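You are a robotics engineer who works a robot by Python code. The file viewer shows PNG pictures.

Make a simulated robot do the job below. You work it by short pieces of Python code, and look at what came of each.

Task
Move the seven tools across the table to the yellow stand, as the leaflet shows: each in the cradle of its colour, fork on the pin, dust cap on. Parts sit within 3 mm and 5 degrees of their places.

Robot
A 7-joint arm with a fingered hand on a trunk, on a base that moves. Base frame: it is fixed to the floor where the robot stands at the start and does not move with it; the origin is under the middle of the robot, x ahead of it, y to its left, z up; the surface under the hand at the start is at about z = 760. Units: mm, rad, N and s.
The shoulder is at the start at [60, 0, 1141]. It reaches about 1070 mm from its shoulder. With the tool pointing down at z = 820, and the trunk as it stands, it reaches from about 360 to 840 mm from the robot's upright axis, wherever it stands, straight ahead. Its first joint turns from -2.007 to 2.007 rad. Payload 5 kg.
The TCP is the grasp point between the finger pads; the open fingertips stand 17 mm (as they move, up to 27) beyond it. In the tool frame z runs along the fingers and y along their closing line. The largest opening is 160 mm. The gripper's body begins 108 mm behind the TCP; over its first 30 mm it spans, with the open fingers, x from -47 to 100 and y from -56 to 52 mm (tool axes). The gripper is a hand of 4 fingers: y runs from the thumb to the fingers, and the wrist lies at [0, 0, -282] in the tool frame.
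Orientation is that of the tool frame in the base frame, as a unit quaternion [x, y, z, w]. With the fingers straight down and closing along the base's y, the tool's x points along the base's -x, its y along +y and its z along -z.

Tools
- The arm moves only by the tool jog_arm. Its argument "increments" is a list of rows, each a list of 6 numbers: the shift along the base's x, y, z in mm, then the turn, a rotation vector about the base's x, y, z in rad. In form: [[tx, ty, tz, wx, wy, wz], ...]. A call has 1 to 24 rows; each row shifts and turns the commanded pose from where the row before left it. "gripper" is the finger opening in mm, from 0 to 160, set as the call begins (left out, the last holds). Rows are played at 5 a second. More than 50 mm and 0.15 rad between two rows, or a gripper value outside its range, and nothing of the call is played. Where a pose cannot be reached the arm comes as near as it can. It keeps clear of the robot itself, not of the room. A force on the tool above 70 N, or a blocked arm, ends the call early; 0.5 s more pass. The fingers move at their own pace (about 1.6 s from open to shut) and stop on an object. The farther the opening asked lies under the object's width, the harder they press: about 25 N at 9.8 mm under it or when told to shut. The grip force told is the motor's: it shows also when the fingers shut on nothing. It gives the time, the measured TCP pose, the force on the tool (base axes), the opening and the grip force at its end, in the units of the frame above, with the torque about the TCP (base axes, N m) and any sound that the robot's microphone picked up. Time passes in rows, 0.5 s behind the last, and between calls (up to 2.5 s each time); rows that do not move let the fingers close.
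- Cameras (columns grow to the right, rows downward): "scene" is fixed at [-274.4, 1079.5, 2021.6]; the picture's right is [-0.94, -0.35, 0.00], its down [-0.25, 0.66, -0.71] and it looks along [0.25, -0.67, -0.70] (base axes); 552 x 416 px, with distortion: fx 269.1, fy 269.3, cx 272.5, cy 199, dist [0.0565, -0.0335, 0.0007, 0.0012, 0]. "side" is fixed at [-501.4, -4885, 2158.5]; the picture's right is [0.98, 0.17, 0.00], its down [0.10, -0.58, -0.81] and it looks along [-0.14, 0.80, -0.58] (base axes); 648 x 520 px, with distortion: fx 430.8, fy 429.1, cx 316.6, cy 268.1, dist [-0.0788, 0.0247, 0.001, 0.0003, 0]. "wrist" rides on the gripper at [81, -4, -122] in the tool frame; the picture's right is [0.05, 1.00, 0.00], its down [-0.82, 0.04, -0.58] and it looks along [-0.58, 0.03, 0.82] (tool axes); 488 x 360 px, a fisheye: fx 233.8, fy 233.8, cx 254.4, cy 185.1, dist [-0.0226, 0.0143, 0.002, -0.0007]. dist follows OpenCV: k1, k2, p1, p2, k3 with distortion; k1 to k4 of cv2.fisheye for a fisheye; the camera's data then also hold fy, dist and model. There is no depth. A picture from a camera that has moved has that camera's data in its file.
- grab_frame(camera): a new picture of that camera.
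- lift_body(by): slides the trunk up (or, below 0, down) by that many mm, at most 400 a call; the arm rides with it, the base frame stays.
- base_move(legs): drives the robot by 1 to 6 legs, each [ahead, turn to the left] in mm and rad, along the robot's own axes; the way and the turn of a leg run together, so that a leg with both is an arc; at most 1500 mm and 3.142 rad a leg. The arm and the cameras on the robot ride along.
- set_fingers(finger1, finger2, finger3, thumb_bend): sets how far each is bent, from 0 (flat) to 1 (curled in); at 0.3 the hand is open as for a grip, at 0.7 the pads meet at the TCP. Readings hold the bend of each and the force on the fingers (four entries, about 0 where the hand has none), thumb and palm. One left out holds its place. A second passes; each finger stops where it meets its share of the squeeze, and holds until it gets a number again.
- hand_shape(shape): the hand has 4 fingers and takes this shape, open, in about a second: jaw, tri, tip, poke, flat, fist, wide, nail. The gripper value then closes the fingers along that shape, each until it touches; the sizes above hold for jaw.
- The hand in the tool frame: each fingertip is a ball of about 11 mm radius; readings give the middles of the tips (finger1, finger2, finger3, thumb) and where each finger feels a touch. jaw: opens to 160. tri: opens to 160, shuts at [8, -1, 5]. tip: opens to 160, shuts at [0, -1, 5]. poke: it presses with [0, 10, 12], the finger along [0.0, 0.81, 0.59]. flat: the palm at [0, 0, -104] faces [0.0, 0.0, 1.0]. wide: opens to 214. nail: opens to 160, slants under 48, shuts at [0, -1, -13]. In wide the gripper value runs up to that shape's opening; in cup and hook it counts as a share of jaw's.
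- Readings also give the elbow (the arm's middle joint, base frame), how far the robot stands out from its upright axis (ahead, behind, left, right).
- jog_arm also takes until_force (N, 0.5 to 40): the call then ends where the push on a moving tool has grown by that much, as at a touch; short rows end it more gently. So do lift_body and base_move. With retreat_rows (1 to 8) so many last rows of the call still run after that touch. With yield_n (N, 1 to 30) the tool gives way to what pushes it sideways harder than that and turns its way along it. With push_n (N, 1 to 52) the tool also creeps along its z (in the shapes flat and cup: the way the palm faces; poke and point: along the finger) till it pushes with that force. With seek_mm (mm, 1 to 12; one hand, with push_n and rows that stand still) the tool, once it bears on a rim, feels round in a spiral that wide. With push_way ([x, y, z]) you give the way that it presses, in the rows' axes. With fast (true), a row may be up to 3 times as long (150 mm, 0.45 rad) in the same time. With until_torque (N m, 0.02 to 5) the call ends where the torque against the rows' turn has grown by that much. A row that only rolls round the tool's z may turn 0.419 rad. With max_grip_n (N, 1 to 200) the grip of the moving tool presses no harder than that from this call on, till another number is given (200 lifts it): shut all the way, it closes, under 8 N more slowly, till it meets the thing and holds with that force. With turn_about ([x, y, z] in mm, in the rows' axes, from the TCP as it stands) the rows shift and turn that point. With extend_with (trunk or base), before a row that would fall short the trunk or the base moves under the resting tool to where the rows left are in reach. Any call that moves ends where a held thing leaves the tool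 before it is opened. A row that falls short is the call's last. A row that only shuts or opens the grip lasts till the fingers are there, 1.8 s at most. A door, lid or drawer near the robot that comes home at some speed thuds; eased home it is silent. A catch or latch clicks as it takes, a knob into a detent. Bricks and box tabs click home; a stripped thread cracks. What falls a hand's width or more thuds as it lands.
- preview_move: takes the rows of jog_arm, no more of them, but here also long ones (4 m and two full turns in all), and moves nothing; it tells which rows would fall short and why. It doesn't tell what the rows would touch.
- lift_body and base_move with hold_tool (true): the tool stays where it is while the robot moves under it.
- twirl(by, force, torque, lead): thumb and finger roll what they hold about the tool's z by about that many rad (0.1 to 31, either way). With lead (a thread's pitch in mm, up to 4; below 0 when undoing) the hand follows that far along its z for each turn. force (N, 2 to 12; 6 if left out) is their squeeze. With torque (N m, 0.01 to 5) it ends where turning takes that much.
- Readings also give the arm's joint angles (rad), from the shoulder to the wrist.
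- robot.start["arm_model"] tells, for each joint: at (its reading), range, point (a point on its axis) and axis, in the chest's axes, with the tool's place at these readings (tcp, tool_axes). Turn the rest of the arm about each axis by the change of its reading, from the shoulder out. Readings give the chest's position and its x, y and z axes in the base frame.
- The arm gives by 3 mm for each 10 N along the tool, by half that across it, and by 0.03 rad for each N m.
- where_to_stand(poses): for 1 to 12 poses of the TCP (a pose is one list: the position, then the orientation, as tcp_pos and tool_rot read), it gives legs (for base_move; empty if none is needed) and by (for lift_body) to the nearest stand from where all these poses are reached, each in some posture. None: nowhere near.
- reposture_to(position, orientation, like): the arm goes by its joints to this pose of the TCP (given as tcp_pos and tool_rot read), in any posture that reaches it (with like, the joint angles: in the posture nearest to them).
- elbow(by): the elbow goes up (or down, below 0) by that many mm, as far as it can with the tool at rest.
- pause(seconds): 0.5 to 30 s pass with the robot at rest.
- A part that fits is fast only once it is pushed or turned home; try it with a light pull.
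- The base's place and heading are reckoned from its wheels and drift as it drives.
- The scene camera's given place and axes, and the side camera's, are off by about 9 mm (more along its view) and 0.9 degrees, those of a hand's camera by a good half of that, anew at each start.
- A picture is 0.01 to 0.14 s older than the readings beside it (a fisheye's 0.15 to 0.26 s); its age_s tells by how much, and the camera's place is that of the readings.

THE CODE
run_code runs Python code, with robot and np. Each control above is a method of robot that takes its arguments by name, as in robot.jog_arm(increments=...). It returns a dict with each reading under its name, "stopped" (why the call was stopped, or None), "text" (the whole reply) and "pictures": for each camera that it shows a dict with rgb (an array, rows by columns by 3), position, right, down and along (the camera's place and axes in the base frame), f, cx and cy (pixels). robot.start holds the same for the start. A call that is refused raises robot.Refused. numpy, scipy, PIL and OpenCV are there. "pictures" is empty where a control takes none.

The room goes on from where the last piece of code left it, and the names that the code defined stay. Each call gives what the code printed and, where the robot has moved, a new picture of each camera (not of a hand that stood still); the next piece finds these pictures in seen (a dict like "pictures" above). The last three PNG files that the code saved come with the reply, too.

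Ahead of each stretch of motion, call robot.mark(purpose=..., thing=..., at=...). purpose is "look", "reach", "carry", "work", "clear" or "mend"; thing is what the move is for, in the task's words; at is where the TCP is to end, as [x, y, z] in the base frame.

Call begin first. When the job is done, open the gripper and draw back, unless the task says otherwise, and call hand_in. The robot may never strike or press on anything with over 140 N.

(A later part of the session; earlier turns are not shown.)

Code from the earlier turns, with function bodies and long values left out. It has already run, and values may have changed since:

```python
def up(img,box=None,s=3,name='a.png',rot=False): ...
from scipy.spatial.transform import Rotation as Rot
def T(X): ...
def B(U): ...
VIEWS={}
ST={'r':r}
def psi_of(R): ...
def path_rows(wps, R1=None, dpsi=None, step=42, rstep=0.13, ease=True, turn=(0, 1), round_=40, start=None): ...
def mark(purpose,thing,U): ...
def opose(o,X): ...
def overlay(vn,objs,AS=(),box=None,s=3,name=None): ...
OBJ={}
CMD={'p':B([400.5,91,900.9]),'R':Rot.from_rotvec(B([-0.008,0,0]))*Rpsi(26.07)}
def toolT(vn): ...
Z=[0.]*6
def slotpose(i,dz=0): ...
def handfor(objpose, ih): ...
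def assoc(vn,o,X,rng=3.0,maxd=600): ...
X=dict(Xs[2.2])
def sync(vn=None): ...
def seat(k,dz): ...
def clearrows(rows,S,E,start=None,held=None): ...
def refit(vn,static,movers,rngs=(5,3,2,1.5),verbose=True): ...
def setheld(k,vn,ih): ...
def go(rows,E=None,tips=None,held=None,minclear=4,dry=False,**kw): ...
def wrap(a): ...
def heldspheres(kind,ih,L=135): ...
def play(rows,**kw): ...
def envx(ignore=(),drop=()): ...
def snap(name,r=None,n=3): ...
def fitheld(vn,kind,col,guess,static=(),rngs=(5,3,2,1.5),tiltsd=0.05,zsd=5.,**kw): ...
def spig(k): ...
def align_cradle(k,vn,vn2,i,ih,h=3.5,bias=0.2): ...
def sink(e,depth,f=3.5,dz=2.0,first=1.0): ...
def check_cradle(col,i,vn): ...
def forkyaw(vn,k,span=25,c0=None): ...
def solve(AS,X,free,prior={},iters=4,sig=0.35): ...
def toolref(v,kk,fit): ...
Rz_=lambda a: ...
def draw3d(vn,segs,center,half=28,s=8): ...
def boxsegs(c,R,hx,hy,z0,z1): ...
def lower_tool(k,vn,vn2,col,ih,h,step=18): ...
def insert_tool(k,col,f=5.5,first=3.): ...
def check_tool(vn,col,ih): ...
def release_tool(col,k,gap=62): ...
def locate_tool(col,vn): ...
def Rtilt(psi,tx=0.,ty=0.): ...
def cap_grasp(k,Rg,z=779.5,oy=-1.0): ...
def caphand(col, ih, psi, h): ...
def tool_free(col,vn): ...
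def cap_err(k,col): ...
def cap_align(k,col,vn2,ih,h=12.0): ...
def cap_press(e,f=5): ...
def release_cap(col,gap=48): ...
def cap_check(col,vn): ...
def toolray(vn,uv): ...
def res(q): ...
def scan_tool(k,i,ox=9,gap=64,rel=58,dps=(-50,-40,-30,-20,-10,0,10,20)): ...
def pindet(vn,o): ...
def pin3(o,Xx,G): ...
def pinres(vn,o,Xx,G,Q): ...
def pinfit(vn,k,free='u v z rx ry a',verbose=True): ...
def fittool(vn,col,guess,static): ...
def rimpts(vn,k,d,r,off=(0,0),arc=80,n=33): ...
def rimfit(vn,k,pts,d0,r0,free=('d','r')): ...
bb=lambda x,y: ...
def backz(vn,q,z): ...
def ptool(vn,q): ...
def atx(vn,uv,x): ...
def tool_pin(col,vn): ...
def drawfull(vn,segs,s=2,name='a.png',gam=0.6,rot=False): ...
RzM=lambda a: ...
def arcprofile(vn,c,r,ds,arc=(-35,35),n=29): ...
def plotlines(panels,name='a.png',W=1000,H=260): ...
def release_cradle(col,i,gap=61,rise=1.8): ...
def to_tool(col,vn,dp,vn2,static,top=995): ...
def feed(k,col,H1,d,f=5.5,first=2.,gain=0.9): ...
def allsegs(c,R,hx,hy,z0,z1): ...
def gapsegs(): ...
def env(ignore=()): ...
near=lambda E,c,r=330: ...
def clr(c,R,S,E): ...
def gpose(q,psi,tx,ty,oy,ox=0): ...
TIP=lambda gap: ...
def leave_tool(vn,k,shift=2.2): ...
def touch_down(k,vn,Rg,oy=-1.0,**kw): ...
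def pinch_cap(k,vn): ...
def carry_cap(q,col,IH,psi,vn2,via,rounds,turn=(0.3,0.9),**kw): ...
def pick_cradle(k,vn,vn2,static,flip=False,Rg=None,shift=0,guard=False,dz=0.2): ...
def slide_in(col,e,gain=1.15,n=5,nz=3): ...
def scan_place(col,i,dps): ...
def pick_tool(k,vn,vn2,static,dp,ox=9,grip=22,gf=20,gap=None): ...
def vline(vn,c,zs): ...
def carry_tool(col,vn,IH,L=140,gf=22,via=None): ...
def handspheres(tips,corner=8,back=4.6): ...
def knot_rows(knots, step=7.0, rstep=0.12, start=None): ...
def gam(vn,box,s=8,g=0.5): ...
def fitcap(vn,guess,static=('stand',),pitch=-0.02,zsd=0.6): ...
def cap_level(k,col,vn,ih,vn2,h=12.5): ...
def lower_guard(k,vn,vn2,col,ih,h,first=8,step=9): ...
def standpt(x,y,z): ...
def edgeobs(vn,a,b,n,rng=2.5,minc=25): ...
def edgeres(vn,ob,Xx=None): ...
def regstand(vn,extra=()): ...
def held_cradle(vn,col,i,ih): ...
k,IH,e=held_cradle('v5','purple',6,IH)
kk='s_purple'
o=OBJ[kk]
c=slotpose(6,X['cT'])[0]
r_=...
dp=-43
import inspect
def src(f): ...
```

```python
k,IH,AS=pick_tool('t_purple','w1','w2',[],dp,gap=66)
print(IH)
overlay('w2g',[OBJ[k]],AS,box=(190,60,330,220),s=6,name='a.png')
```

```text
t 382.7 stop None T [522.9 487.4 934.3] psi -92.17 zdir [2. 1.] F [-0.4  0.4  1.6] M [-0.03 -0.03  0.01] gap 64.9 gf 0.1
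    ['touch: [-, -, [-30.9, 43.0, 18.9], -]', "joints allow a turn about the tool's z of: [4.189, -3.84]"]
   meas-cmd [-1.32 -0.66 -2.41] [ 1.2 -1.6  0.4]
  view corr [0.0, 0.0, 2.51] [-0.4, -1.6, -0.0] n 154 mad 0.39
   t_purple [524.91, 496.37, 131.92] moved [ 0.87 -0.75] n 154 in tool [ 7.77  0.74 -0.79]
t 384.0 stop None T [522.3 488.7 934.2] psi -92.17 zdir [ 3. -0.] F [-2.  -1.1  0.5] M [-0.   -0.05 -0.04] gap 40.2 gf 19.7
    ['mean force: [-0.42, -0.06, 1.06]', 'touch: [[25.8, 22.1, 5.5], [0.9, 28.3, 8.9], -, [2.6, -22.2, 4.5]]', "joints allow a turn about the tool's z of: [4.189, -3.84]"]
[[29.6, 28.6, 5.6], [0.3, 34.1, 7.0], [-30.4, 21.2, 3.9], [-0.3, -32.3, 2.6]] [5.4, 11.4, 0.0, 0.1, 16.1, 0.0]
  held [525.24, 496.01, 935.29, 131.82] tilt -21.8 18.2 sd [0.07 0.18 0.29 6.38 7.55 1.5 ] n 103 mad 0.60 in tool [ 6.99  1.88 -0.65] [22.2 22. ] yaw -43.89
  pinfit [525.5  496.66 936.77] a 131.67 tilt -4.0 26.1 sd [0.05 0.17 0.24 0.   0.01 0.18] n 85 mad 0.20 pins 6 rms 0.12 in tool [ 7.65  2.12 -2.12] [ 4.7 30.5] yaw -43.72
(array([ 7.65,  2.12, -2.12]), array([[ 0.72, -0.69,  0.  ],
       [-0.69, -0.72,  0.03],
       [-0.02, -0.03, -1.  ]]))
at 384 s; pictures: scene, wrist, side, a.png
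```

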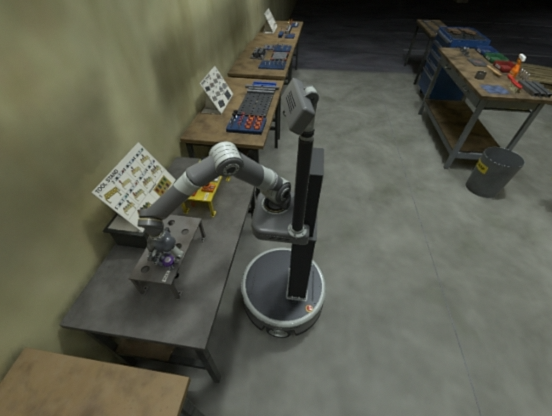

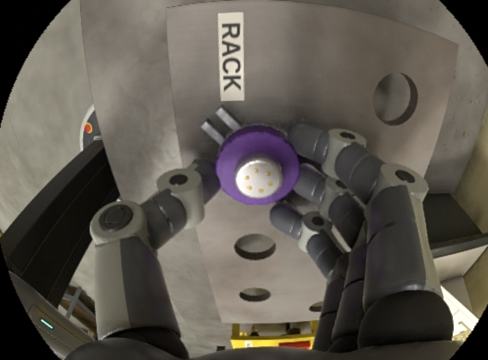

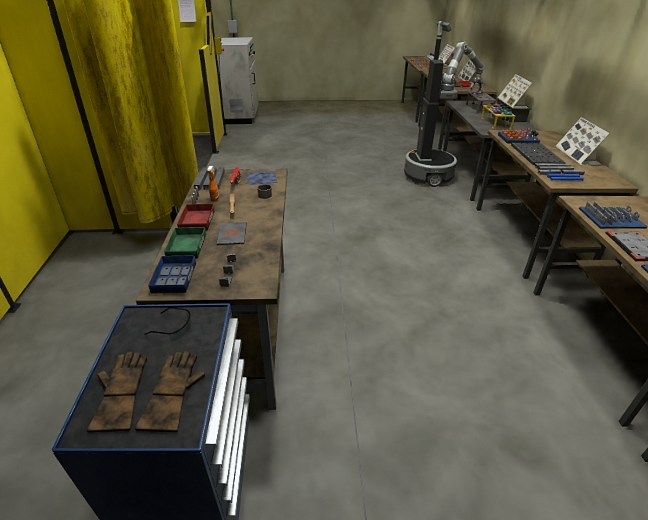

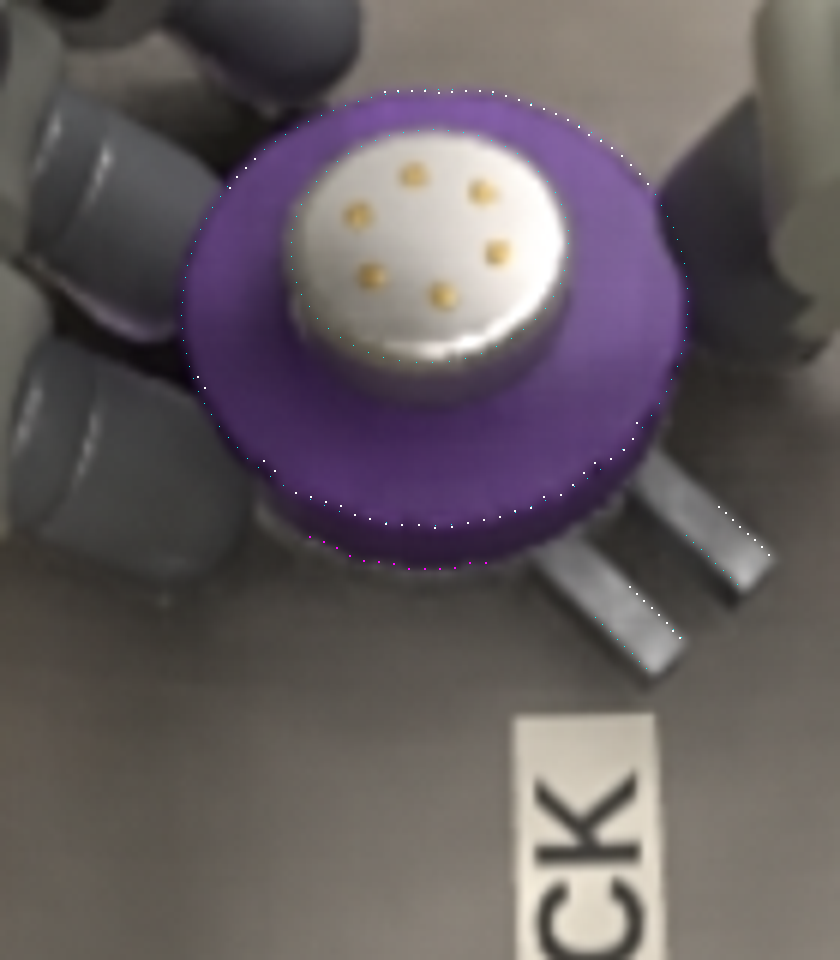

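```python
print({kk:round(float(v),2) for kk,v in X.items() if not any(kk.startswith(p) for p in ('t_','c_','s_','st_','v','p1','p2','held','h_')) and '.' not in kk})
c,R=opose(OBJ[k],X); print(c,R[:,2], c-138*R[:,2])
print([kk for kk in X if kk.startswith('rack')], [round(float(X[kk]),2) for kk in X if kk.startswith('rack')])
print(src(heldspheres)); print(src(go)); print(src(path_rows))
```

```text
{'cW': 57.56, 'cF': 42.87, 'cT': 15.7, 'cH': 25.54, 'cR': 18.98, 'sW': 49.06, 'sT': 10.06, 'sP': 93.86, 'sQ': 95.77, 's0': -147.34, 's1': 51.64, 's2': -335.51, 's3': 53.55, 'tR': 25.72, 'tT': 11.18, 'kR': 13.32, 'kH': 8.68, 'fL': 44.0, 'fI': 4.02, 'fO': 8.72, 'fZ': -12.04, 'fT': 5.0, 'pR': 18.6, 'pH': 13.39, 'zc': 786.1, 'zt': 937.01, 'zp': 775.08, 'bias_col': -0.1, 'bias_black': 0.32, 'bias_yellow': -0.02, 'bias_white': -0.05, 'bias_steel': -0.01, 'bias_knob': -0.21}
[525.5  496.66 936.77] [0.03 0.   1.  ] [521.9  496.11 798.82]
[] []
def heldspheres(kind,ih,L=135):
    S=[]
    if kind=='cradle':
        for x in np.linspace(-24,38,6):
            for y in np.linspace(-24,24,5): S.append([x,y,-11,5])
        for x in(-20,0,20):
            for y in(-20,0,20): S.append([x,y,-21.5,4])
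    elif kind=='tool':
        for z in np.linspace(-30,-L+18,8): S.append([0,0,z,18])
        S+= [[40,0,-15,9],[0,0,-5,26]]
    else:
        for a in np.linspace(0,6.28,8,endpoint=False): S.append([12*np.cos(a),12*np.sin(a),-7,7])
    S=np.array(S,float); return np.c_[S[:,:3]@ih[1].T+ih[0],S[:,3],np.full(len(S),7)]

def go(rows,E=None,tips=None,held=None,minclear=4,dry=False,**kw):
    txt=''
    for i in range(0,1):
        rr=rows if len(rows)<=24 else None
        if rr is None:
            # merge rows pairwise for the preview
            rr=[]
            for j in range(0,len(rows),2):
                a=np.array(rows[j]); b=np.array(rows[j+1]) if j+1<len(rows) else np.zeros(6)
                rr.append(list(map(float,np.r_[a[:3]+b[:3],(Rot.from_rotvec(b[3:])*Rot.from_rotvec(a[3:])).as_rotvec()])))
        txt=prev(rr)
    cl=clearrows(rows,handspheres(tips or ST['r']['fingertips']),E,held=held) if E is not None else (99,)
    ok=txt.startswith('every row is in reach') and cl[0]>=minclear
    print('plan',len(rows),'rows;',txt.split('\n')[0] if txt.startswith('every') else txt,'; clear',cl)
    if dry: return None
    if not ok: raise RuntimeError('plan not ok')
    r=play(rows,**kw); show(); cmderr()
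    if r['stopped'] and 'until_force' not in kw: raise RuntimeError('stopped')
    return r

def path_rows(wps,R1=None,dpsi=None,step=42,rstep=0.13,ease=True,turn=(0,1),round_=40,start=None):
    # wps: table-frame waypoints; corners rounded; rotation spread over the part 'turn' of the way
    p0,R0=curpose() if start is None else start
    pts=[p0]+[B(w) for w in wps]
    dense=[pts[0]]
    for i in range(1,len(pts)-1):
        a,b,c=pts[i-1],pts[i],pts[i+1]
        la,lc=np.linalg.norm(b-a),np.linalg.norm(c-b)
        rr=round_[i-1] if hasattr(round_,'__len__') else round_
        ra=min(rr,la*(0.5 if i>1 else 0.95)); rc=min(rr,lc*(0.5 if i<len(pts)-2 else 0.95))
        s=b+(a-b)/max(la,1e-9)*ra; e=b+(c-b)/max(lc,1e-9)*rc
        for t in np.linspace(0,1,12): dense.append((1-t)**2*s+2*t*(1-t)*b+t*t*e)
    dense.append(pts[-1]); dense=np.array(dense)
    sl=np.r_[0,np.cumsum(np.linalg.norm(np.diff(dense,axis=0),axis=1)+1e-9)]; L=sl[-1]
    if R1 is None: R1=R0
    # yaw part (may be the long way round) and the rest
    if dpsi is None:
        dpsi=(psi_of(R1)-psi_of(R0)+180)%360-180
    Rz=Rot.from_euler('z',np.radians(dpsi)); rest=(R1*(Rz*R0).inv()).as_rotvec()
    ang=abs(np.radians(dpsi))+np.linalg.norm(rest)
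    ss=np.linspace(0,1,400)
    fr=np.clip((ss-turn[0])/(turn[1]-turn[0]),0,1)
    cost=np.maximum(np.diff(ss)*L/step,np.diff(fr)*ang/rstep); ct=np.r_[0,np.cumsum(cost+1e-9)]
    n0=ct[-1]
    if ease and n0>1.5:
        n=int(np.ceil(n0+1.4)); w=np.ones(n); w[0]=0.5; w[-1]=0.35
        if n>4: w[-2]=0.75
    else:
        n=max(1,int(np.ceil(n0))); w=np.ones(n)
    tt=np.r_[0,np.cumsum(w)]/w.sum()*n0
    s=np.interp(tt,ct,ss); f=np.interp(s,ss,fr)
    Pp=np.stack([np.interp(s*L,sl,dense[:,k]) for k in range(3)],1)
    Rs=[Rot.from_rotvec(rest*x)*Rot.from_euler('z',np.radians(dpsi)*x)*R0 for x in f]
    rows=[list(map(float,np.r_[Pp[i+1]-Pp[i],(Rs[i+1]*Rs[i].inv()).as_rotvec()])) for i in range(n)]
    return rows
at 384 s; pictures: none, as the robot has not moved
```

```python
def carry_tool2(col,vn,k,IH,hole,L=140,gf=22):
    sync(vn); g=T(CMD['p']); hz=L-3; top=968+L
    hp,hR=handfor(seat('s_'+col,20+hz),IH); print(hp,psi_of(hR))
    c,R=opose(OBJ[k],X)
    w=np.cross(R[:,2],[0,0,1.])*0.85      # table frame
    tcp=toolT(vn)[0]
    newc=tcp+Rot.from_rotvec(w).apply(c-tcp)
    sh=np.r_[np.array(hole)-newc[:2],0]
    wb=B(w); sb=B(sh); print('turn',w,'shift',sh)
    zs=np.array([6.,15.,27.,38.,42.])
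    fr=[0.4,0.6,0,0,0]
    up_=[[float(sb[0]*f),float(sb[1]*f),float(z),*map(float,wb*f)] for z,f in zip(zs,fr)]
    st=(CMD['p']+sb+[0,0,zs.sum()],Rot.from_rotvec(wb)*CMD['R']); g=T(st[0])
    rows=up_+path_rows([[g[0],g[1],top],[hp[0],hp[1],top],hp],hR,start=st,turn=(0.1,0.85),round_=[20,18],step=49)+[Z,Z]
    E=env(); cl=clearrows(rows[5:],handspheres(ST['r']['fingertips']),E,start=st,held=heldspheres('tool',IH,L)); print('clear after the lift',cl,len(rows)); 
    return rows,hp-[0,0,hz],cl
rows,at,cl=carry_tool2('purple','w2g',k,IH,(524.9,496.4))
print(B([1,0,0]),B([0,0,1]))
go(rows,dry=True)
```

```text
[ 536.07 -237.33 1071.8 ] -43.10596931330351
turn [ 0.   -0.02  0.  ] shift [-0.55 -0.26  0.  ]
clear after the lift (15.0, 'rack', 'held', 0) 25
[0.98 0.2  0.  ] [0. 0. 1.]
plan 25 rows; every row is in reach ; clear (99,)
at 384 s; pictures: scene, wrist, side
```

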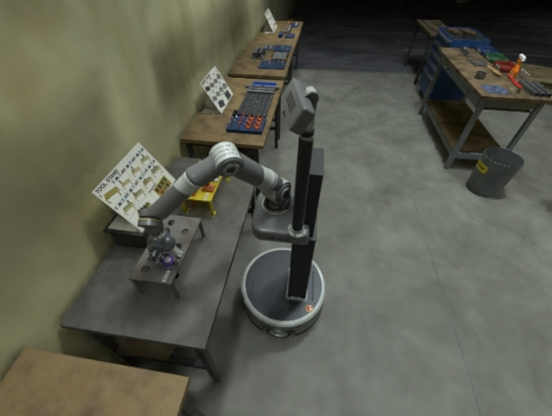

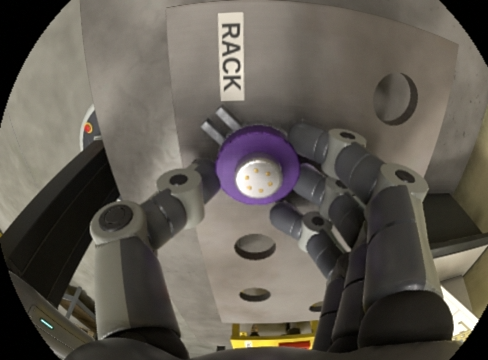

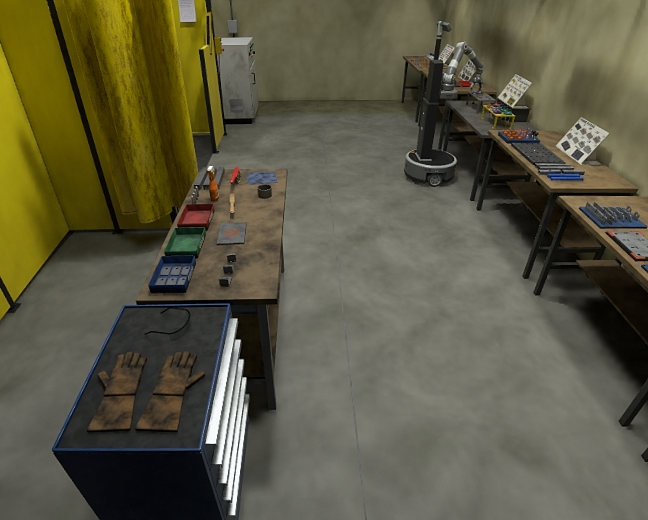

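```python
mark('carry','purple tool',at)
r=go(rows[:24],max_grip_n=22); print(r['fingertips'],r['finger forces'])
snap('w3'); k,ih,AS=fittool('w3','purple',IH,['stand'])
overlay('w3',[OBJ[k],OBJ['s_purple'],OBJ['stand']],AS,box=(130,20,400,260),s=4,name='a.png')
up(VIEWS['w3']['rgb'],(210,55,300,145),10,'b.png',True)
```

```text
plan 24 rows; every row is in reach ; clear (99,)
t 389.6 stop None T [ 534.3 -236.8 1075.2] psi -43.07 zdir [11. 26.] F [-0.1 -0.2 -2.3] M [ 0.02 -0.    0.02] gap 39.2 gf 21.8
    ['touch: [[26.1, 21.9, 6.4], [1.0, 27.5, 6.6], -, [2.5, -22.5, 4.8]]', "joints allow a turn about the tool's z of: [6.283, -0.873]"]
   meas-cmd [-1.75  0.55  3.4 ] [0.3 6.3 0.7]
[[29.6, 28.6, 5.6], [0.3, 34.9, 7.2], [-28.7, 20.8, 3.4], [0.2, -31.1, 3.6]] [7.0, 10.7, 0.0, 0.0, 17.0, 0.0]
  view corr [-0.45, -0.85, -0.44] [-1.2, 0.1, -1.5] n 65 mad 0.08
  held [530.16, -228.37, 1075.66, -179.49] tilt 3.8 17.0 sd [0.16 0.12 0.28 5.07 6.16 1.5 ] n 84 mad 0.26 in tool [ 7.87  3.08 -2.45] [-7.1 33.7] yaw -43.70
  pinfit [ 530.17 -228.36 1075.48] a -178.77 tilt -2.4 11.8 sd [0.16 0.12 0.28 0.   0.01 0.17] n 67 mad 0.18 pins 6 rms 0.08 in tool [ 7.88  3.1  -2.27] [ 0.9 34.7] yaw -44.43
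at 390 s; pictures: scene, wrist, side, a.png, b.png
```

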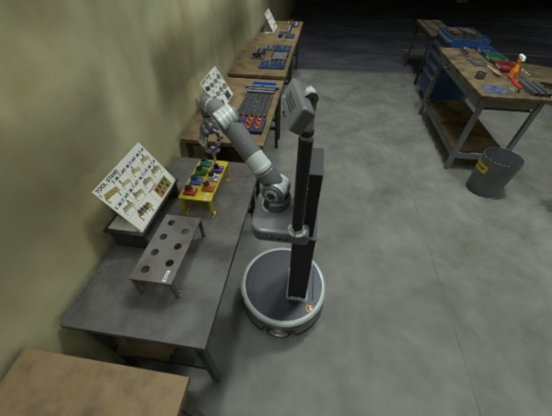

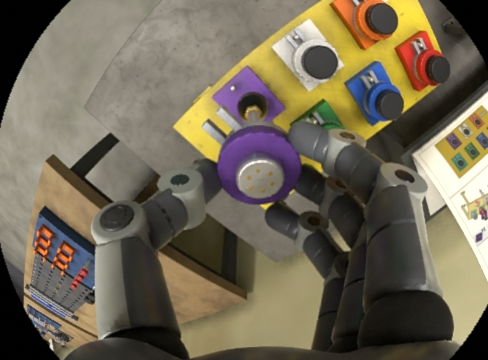

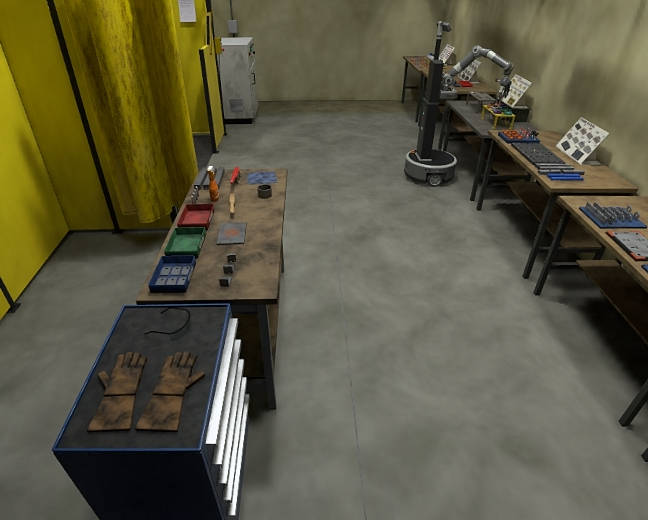

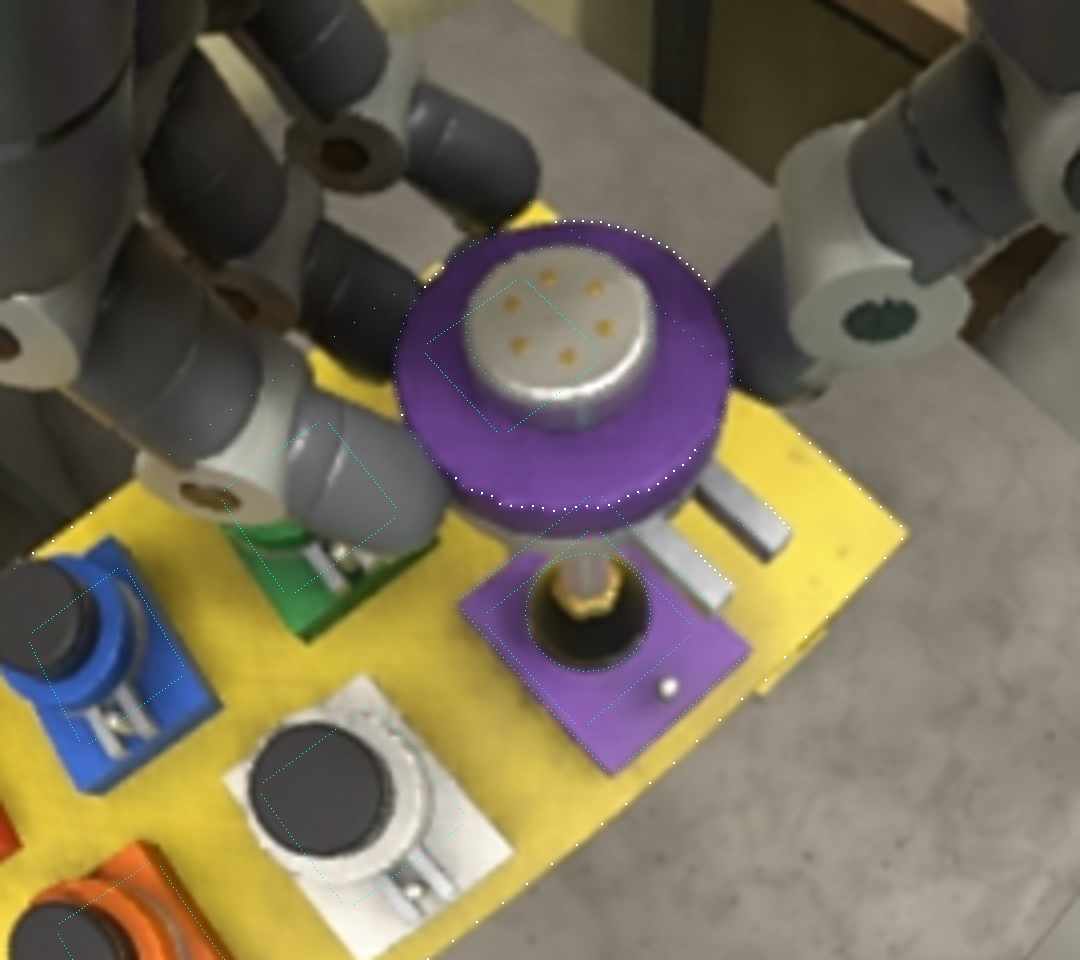

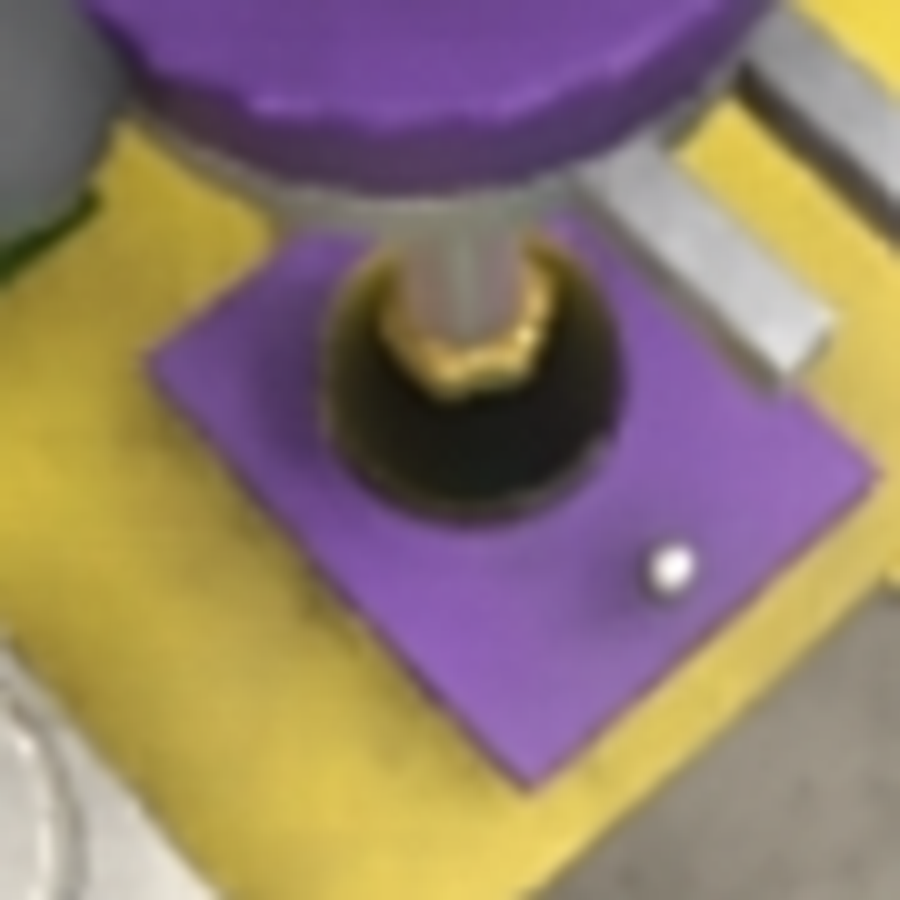

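```python
regstand('w3'); setheld(k,'w3',ih)
im=VIEWS['w3']['rgb'].astype(float); im2=np.clip((im/255)**0.55*255,0,255).astype(np.uint8)
up(im2,(232,85,278,125),22,'b.png',True)
pts=[bb(*p) for p in [(332,380),(347,445),(400,497),(470,513),(545,492),(595,440),(622,370),(600,290)]]
for d in (130,138,146):
    print(d,rimfit('w3',k,pts,d,16,('r','y','x')))
print(rimfit('w3',k,pts,138,16,('d','r','y')))
c,R=opose(OBJ[k],X); print(c,R[:,2],seat('s_purple',0)[0])
```

```text
reg [-0.21 -1.3  -0.77] [-0.7 -0.9  1.5] front 50 0.20 other 66
130 ({'r': np.float64(16.18), 'y': np.float64(-0.49), 'x': np.float64(2.89)}, np.float64(0.59))
138 ({'r': np.float64(16.72), 'y': np.float64(-0.18), 'x': np.float64(0.57)}, np.float64(0.6))
146 ({'r': np.float64(17.2), 'y': np.float64(0.12), 'x': np.float64(-1.59)}, np.float64(0.62))
({'d': np.float64(140.39), 'r': np.float64(16.83), 'y': np.float64(-0.09)}, np.float64(0.61))
[ 530.65 -228.57 1075.19] [0.01 0.   1.  ] [ 531.9  -230.61  917.02]
at 390 s; pictures: b.png
```

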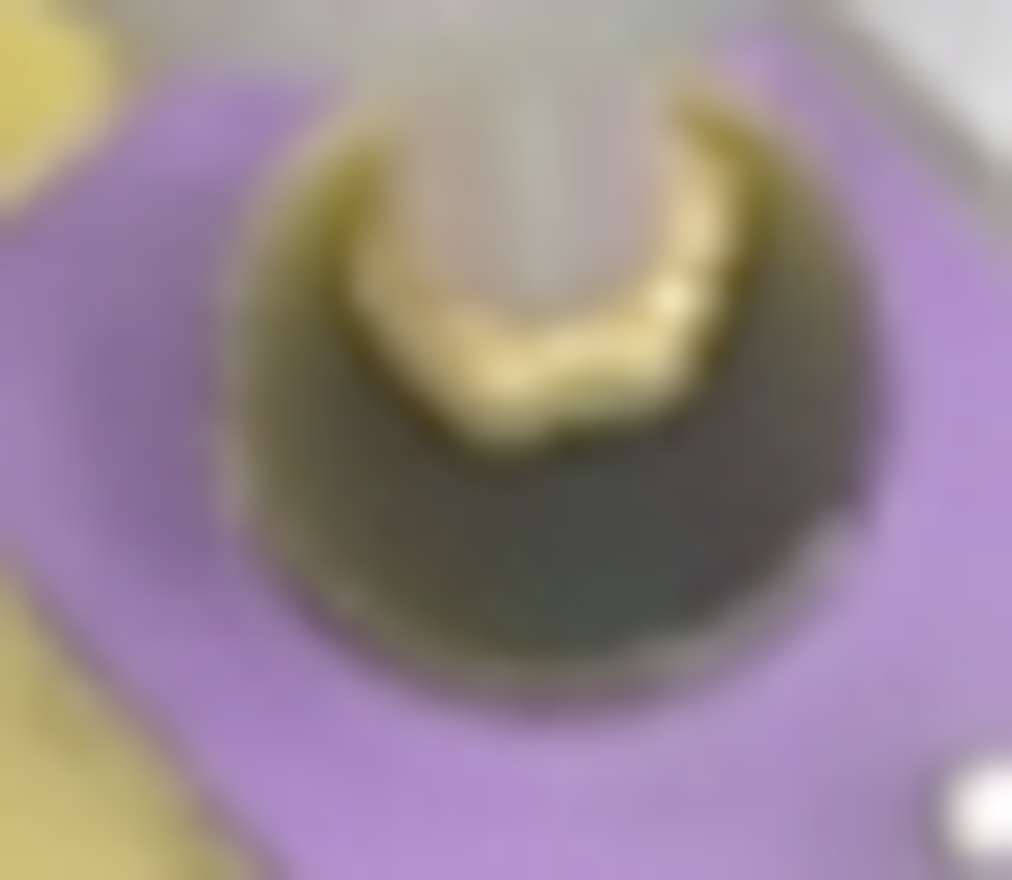

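```python
mark('carry','purple tool',seat('s_purple',20)[0]+[4,-6,-2])
k,ih,AS=lower_tool(k,'w3','w4','purple',ih,126,step=6)
regstand('w4'); setheld(k,'w4',ih)
c,R=opose(OBJ[k],X); s=seat('s_purple',0)[0]; print(c-s,R[:,2],c-139*R[:,2]-s)
overlay('w4',[OBJ[k],OBJ['s_purple']],AS,box=(200,55,310,165),s=9,name='a.png')
im=VIEWS['w4']['rgb'].astype(float); im2=np.clip((im/255)**0.55*255,0,255).astype(np.uint8)
up(im2,(210,55,300,145),10,'b.png',True)
```

```text
t 390.9 stop None T [ 536.4 -240.1 1060.8] psi -44.02 zdir [26. 27.] F [ 0.5 -0.2 -3.3] M [-0.04  0.01  0.  ] gap 38.6 gf 21.6
    ['mean force: [0.05, -0.21, -3.18]', 'touch: [[26.2, 22.1, 5.1], [1.1, 26.9, 7.4], -, [1.6, -21.9, 3.7]]', "joints allow a turn about the tool's z of: [6.283, -0.873]"]
[6.8, 11.2, 0.1, 0.0, 17.4, 0.0]
  view corr [-1.37, -0.66, -0.0] [-1.2, 1.1, -1.0] n 63 mad 0.07
  held [532.07, -230.53, 1062.33, -179.6] tilt -10.2 5.5 sd [0.16 0.12 0.27 5.37 8.07 1.5 ] n 77 mad 0.22 in tool [ 8.17  3.25 -2.31] [ 5.1 48.7] yaw -44.41
  pinfit [ 532.08 -230.77 1062.  ] a -179.78 tilt -3.6 -7.9 sd [0.17 0.14 0.31 0.01 0.01 0.24] n 57 mad 0.17 pins 6 rms 0.10 in tool [ 7.99  3.07 -1.99] [10.2 34.6] yaw -44.25
  error top [  0.18  -0.16 124.98] at -60 [ 0.66 -0.38] yaw -0.40
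  reg [-1.26 -0.99 -0.35] [-1.  -0.2  1.8] front 50 0.19 other 65
[  0.57  -0.31 144.7 ] [-0.01  0.    1.  ] [ 1.85 -0.78  5.71]
at 391 s; pictures: scene, wrist, side, a.png, b.png
```

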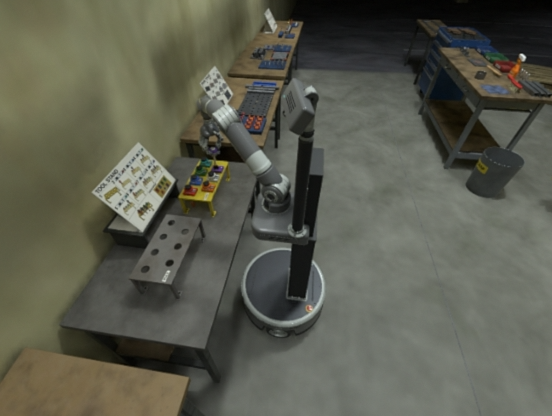

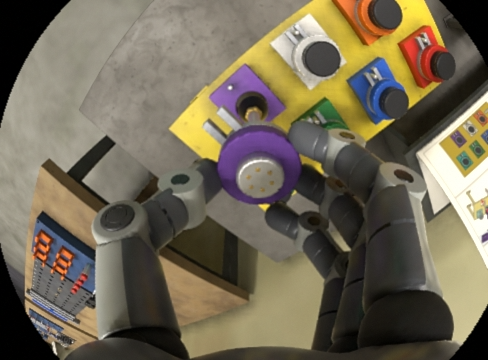

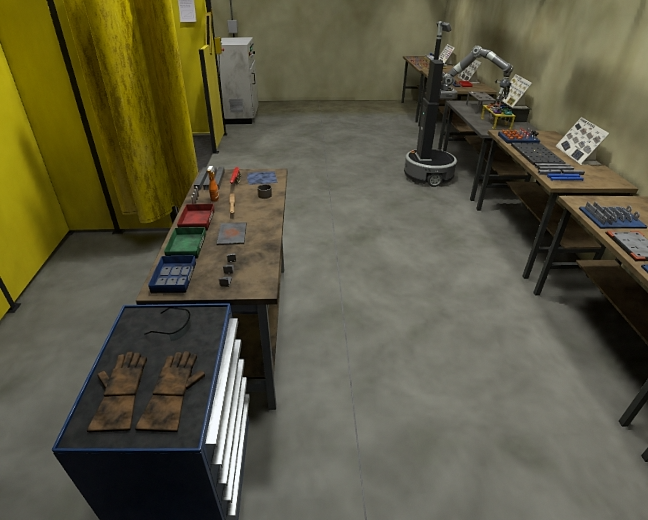

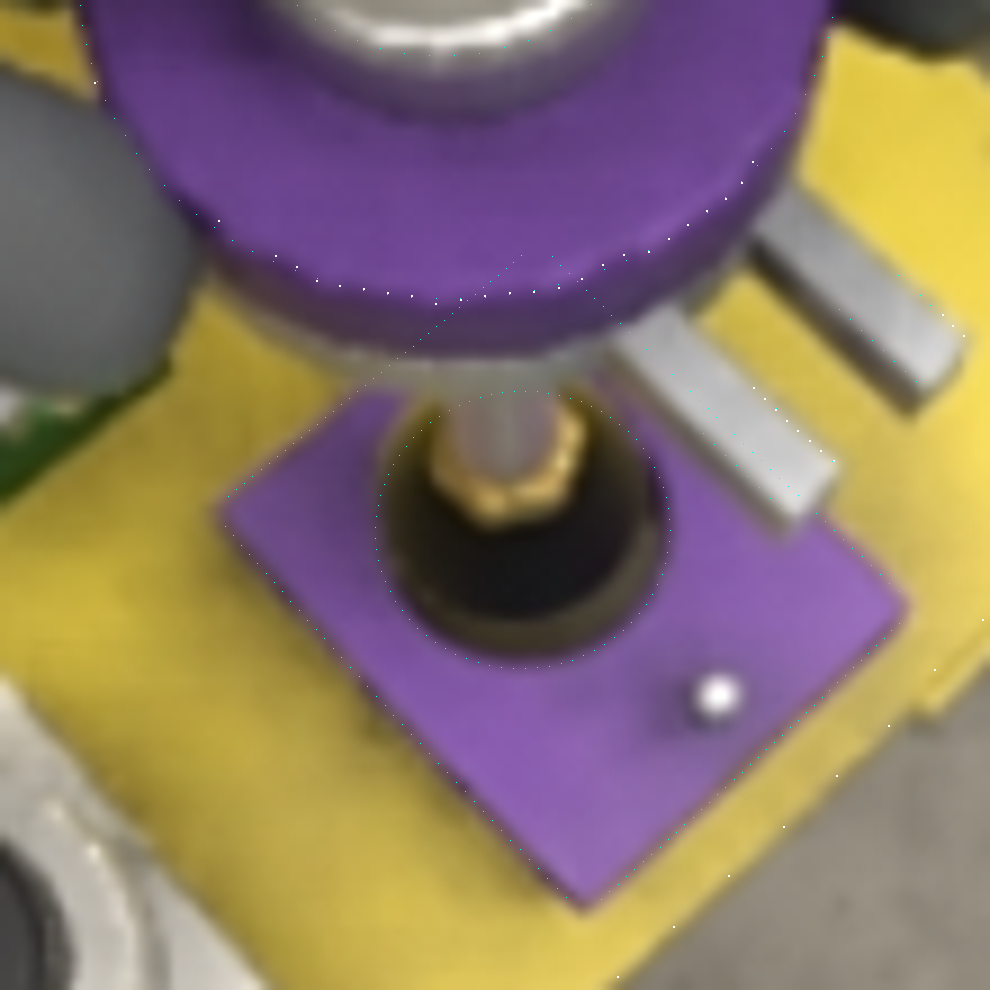

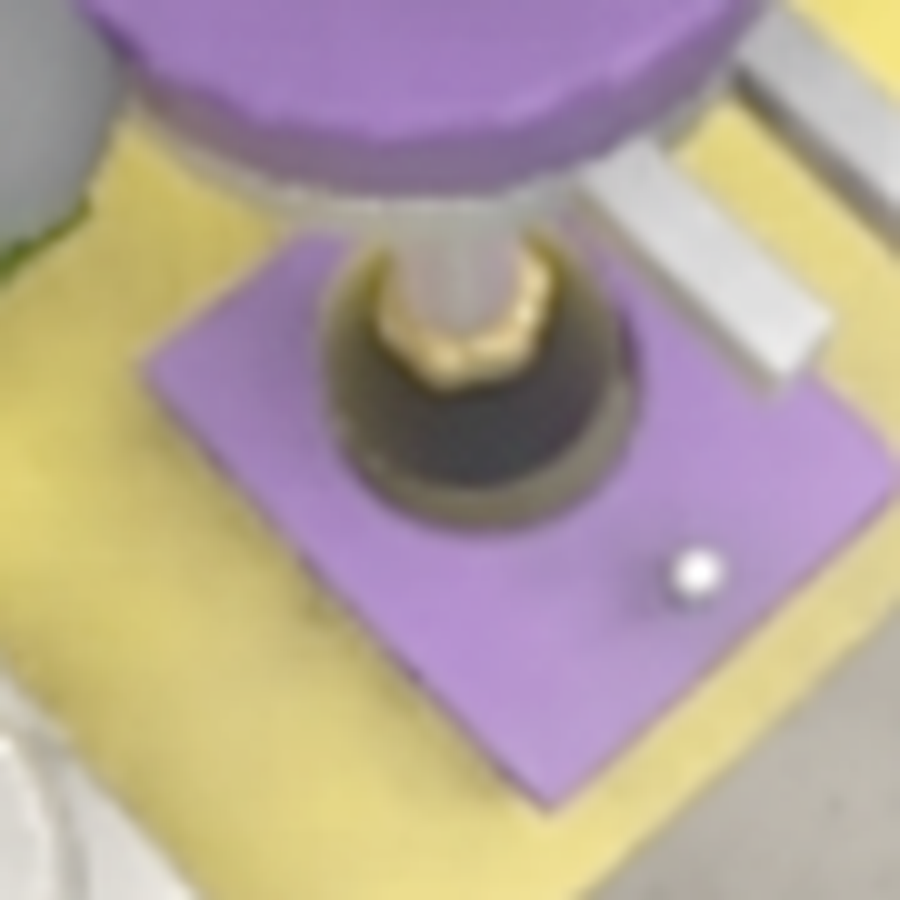

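```python
pts=[bb(*p) for p in [(338,370),(362,438),(410,475),(470,488),(540,470),(590,415),(612,350)]]
f=rimfit('w4',k,pts,139,16,('r','y','x')); print(f)
tR=toolT('w4')[1]; c,R=opose(OBJ[k],X); s=seat('s_purple',0)[0]
e=(c-139*R[:,2]-s)[:2]+tR[:2,1]*f[0]['y']+tR[:2,0]*f[0]['x']; print('cup offset',e)
```

```text
({'r': np.float64(15.58), 'y': np.float64(0.16), 'x': np.float64(-0.09)}, np.float64(0.42))
cup offset [ 2.03 -0.73]
at 391 s; pictures: none, as the robot has not moved
```

```python
r=feed(k,'purple',68,139,gain=0.85)
if not r['stopped']:
    k,ih,e=check_tool('w5','purple',ih)
    regstand('w5'); setheld(k,'w5',ih)
    c,R=opose(OBJ[k],X); s=seat('s_purple',0)[0]; print(c-s,R[:,2],wrap(X[k+'.a']-X['s_purple.a']))
    overlay('w5',[OBJ[k],OBJ['s_purple']],[],box=(180,45,320,175),s=7,name='a.png')
```

```text
t 394.7 stop None T [ 534.4 -239.7  983.6] psi -44.02 zdir [26. 27.] F [ 0.1  1.6 -2.8] M [-0.02 -0.05 -0.01] gap 38.6 gf 21.9
    ['touch: [[25.4, 22.5, 5.8], [1.2, 27.0, 7.2], -, [2.6, -22.4, 3.6]]', "joints allow a turn about the tool's z of: [6.283, -1.396]"]
[6.8, 11.3, 0.0, 0.1, 17.4, 0.0]
  view corr [-0.68, -0.8, -0.27] [-1.5, 0.5, -0.8] n 58 mad 0.12
  held [531.2, -231.04, 985.89, -179.79] tilt -16.6 -6.3 sd [0.15 0.11 0.26 5.56 7.   1.5 ] n 80 mad 0.30 in tool [ 8.08  3.3  -2.11] [17.2 43. ] yaw -44.24
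  pinfit [ 531.21 -231.22  985.76] a -179.31 tilt -1.9 -21.2 sd [0.16 0.12 0.28 0.   0.01 0.2 ] n 65 mad 0.20 pins 6 rms 0.09 in tool [ 7.95  3.18 -1.98] [17.8 22. ] yaw -44.75
  error [-0.69 -0.61 48.73] yaw 0.07
  reg [-0.67 -1.23 -0.77] [-1.3 -1.2  0.6] front 42 0.19 other 57
[-0.42 -0.93 68.32] [-0.02  0.    1.  ] 0.15125867629546974
at 395 s; pictures: scene, wrist, side, z.png, a.png
```

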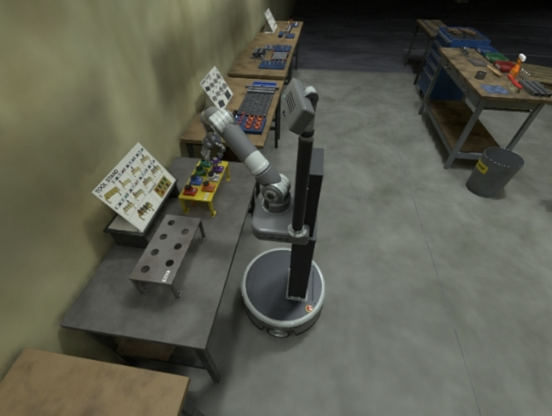

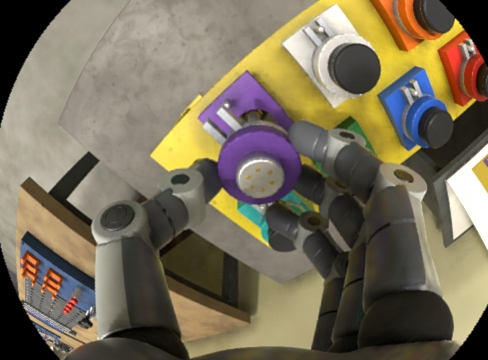

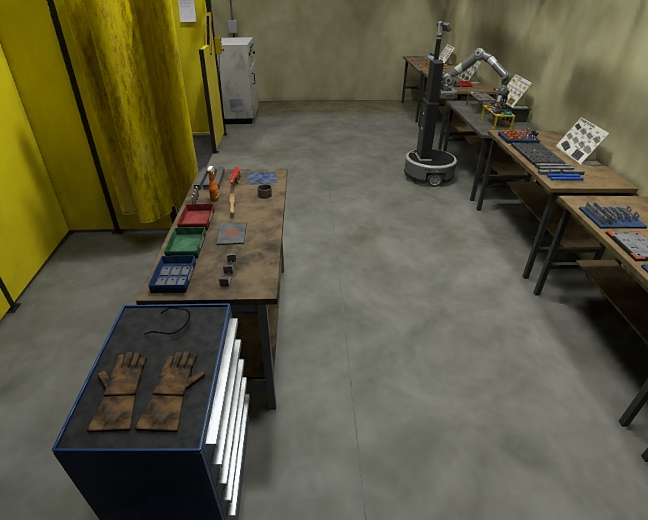

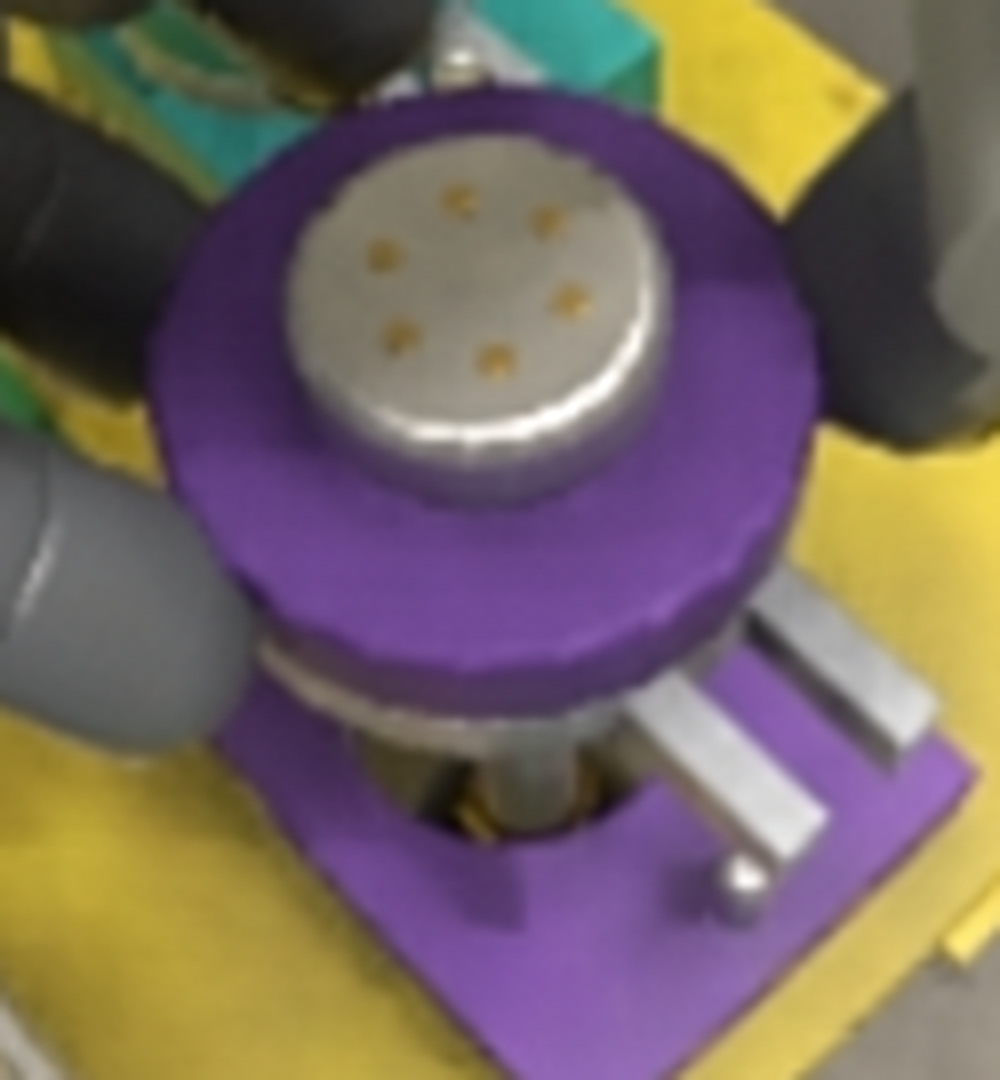

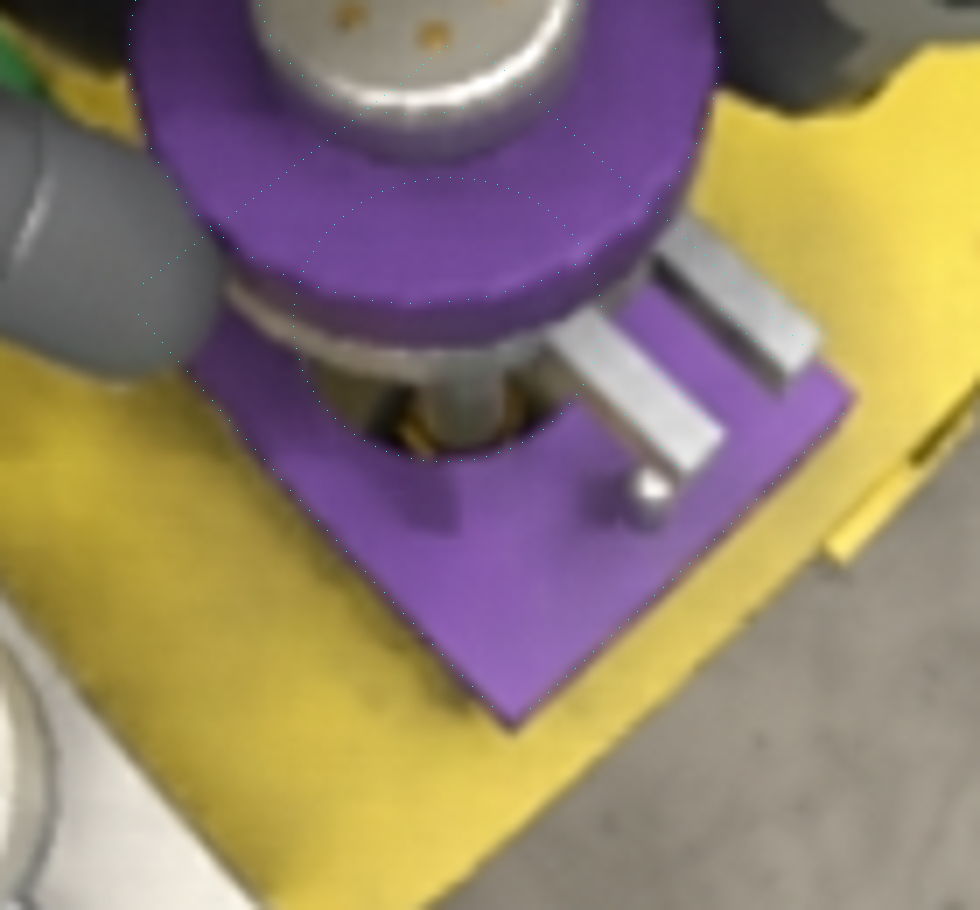

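```python
r=insert_tool(k,'purple')
k,ih,e=check_tool('w6','purple',ih)
overlay('w6',[OBJ[k],OBJ['s_purple']],[],box=(170,70,320,215),s=7,name='a.png')
```

```text
t 397.3 stop None T [ 536.1 -239.2  936.4] psi -44.02 zdir [26. 27.] F [ 2.4 -0.5  2.5] M [-0.08  0.13  0.  ] gap 38.2 gf 21.6
    ['touch: [[26.5, 21.3, 6.3], [0.4, 26.9, 5.9], -, [2.5, -24.1, 7.5]]', "joints allow a turn about the tool's z of: [6.283, -1.571]"]
[7.0, 12.5, 0.0, 0.1, 21.6, 0.0]
  view corr [-0.2, 0.05, -0.32] [-0.1, 0.4, 0.2] n 26 mad 0.08
  held [530.41, -230.06, 937.42, -179.32] tilt -9.7 -18.0 sd [0.13 0.11 0.25 5.22 6.45 1.5 ] n 83 mad 0.27 in tool [ 8.26  2.94 -2.26] [19.4 31.9] yaw -44.75
  pinfit [ 530.44 -230.17  937.32] a -179.38 tilt -4.6 -23.4 sd [0.13 0.11 0.24 0.   0.01 0.19] n 69 mad 0.09 pins 6 rms 0.07 in tool [ 8.16  2.88 -2.17] [19.7 24.4] yaw -44.70
  error [-1.46  0.44  0.3 ] yaw 0.00
at 397 s; pictures: scene, wrist, side, z.png, a.png
```

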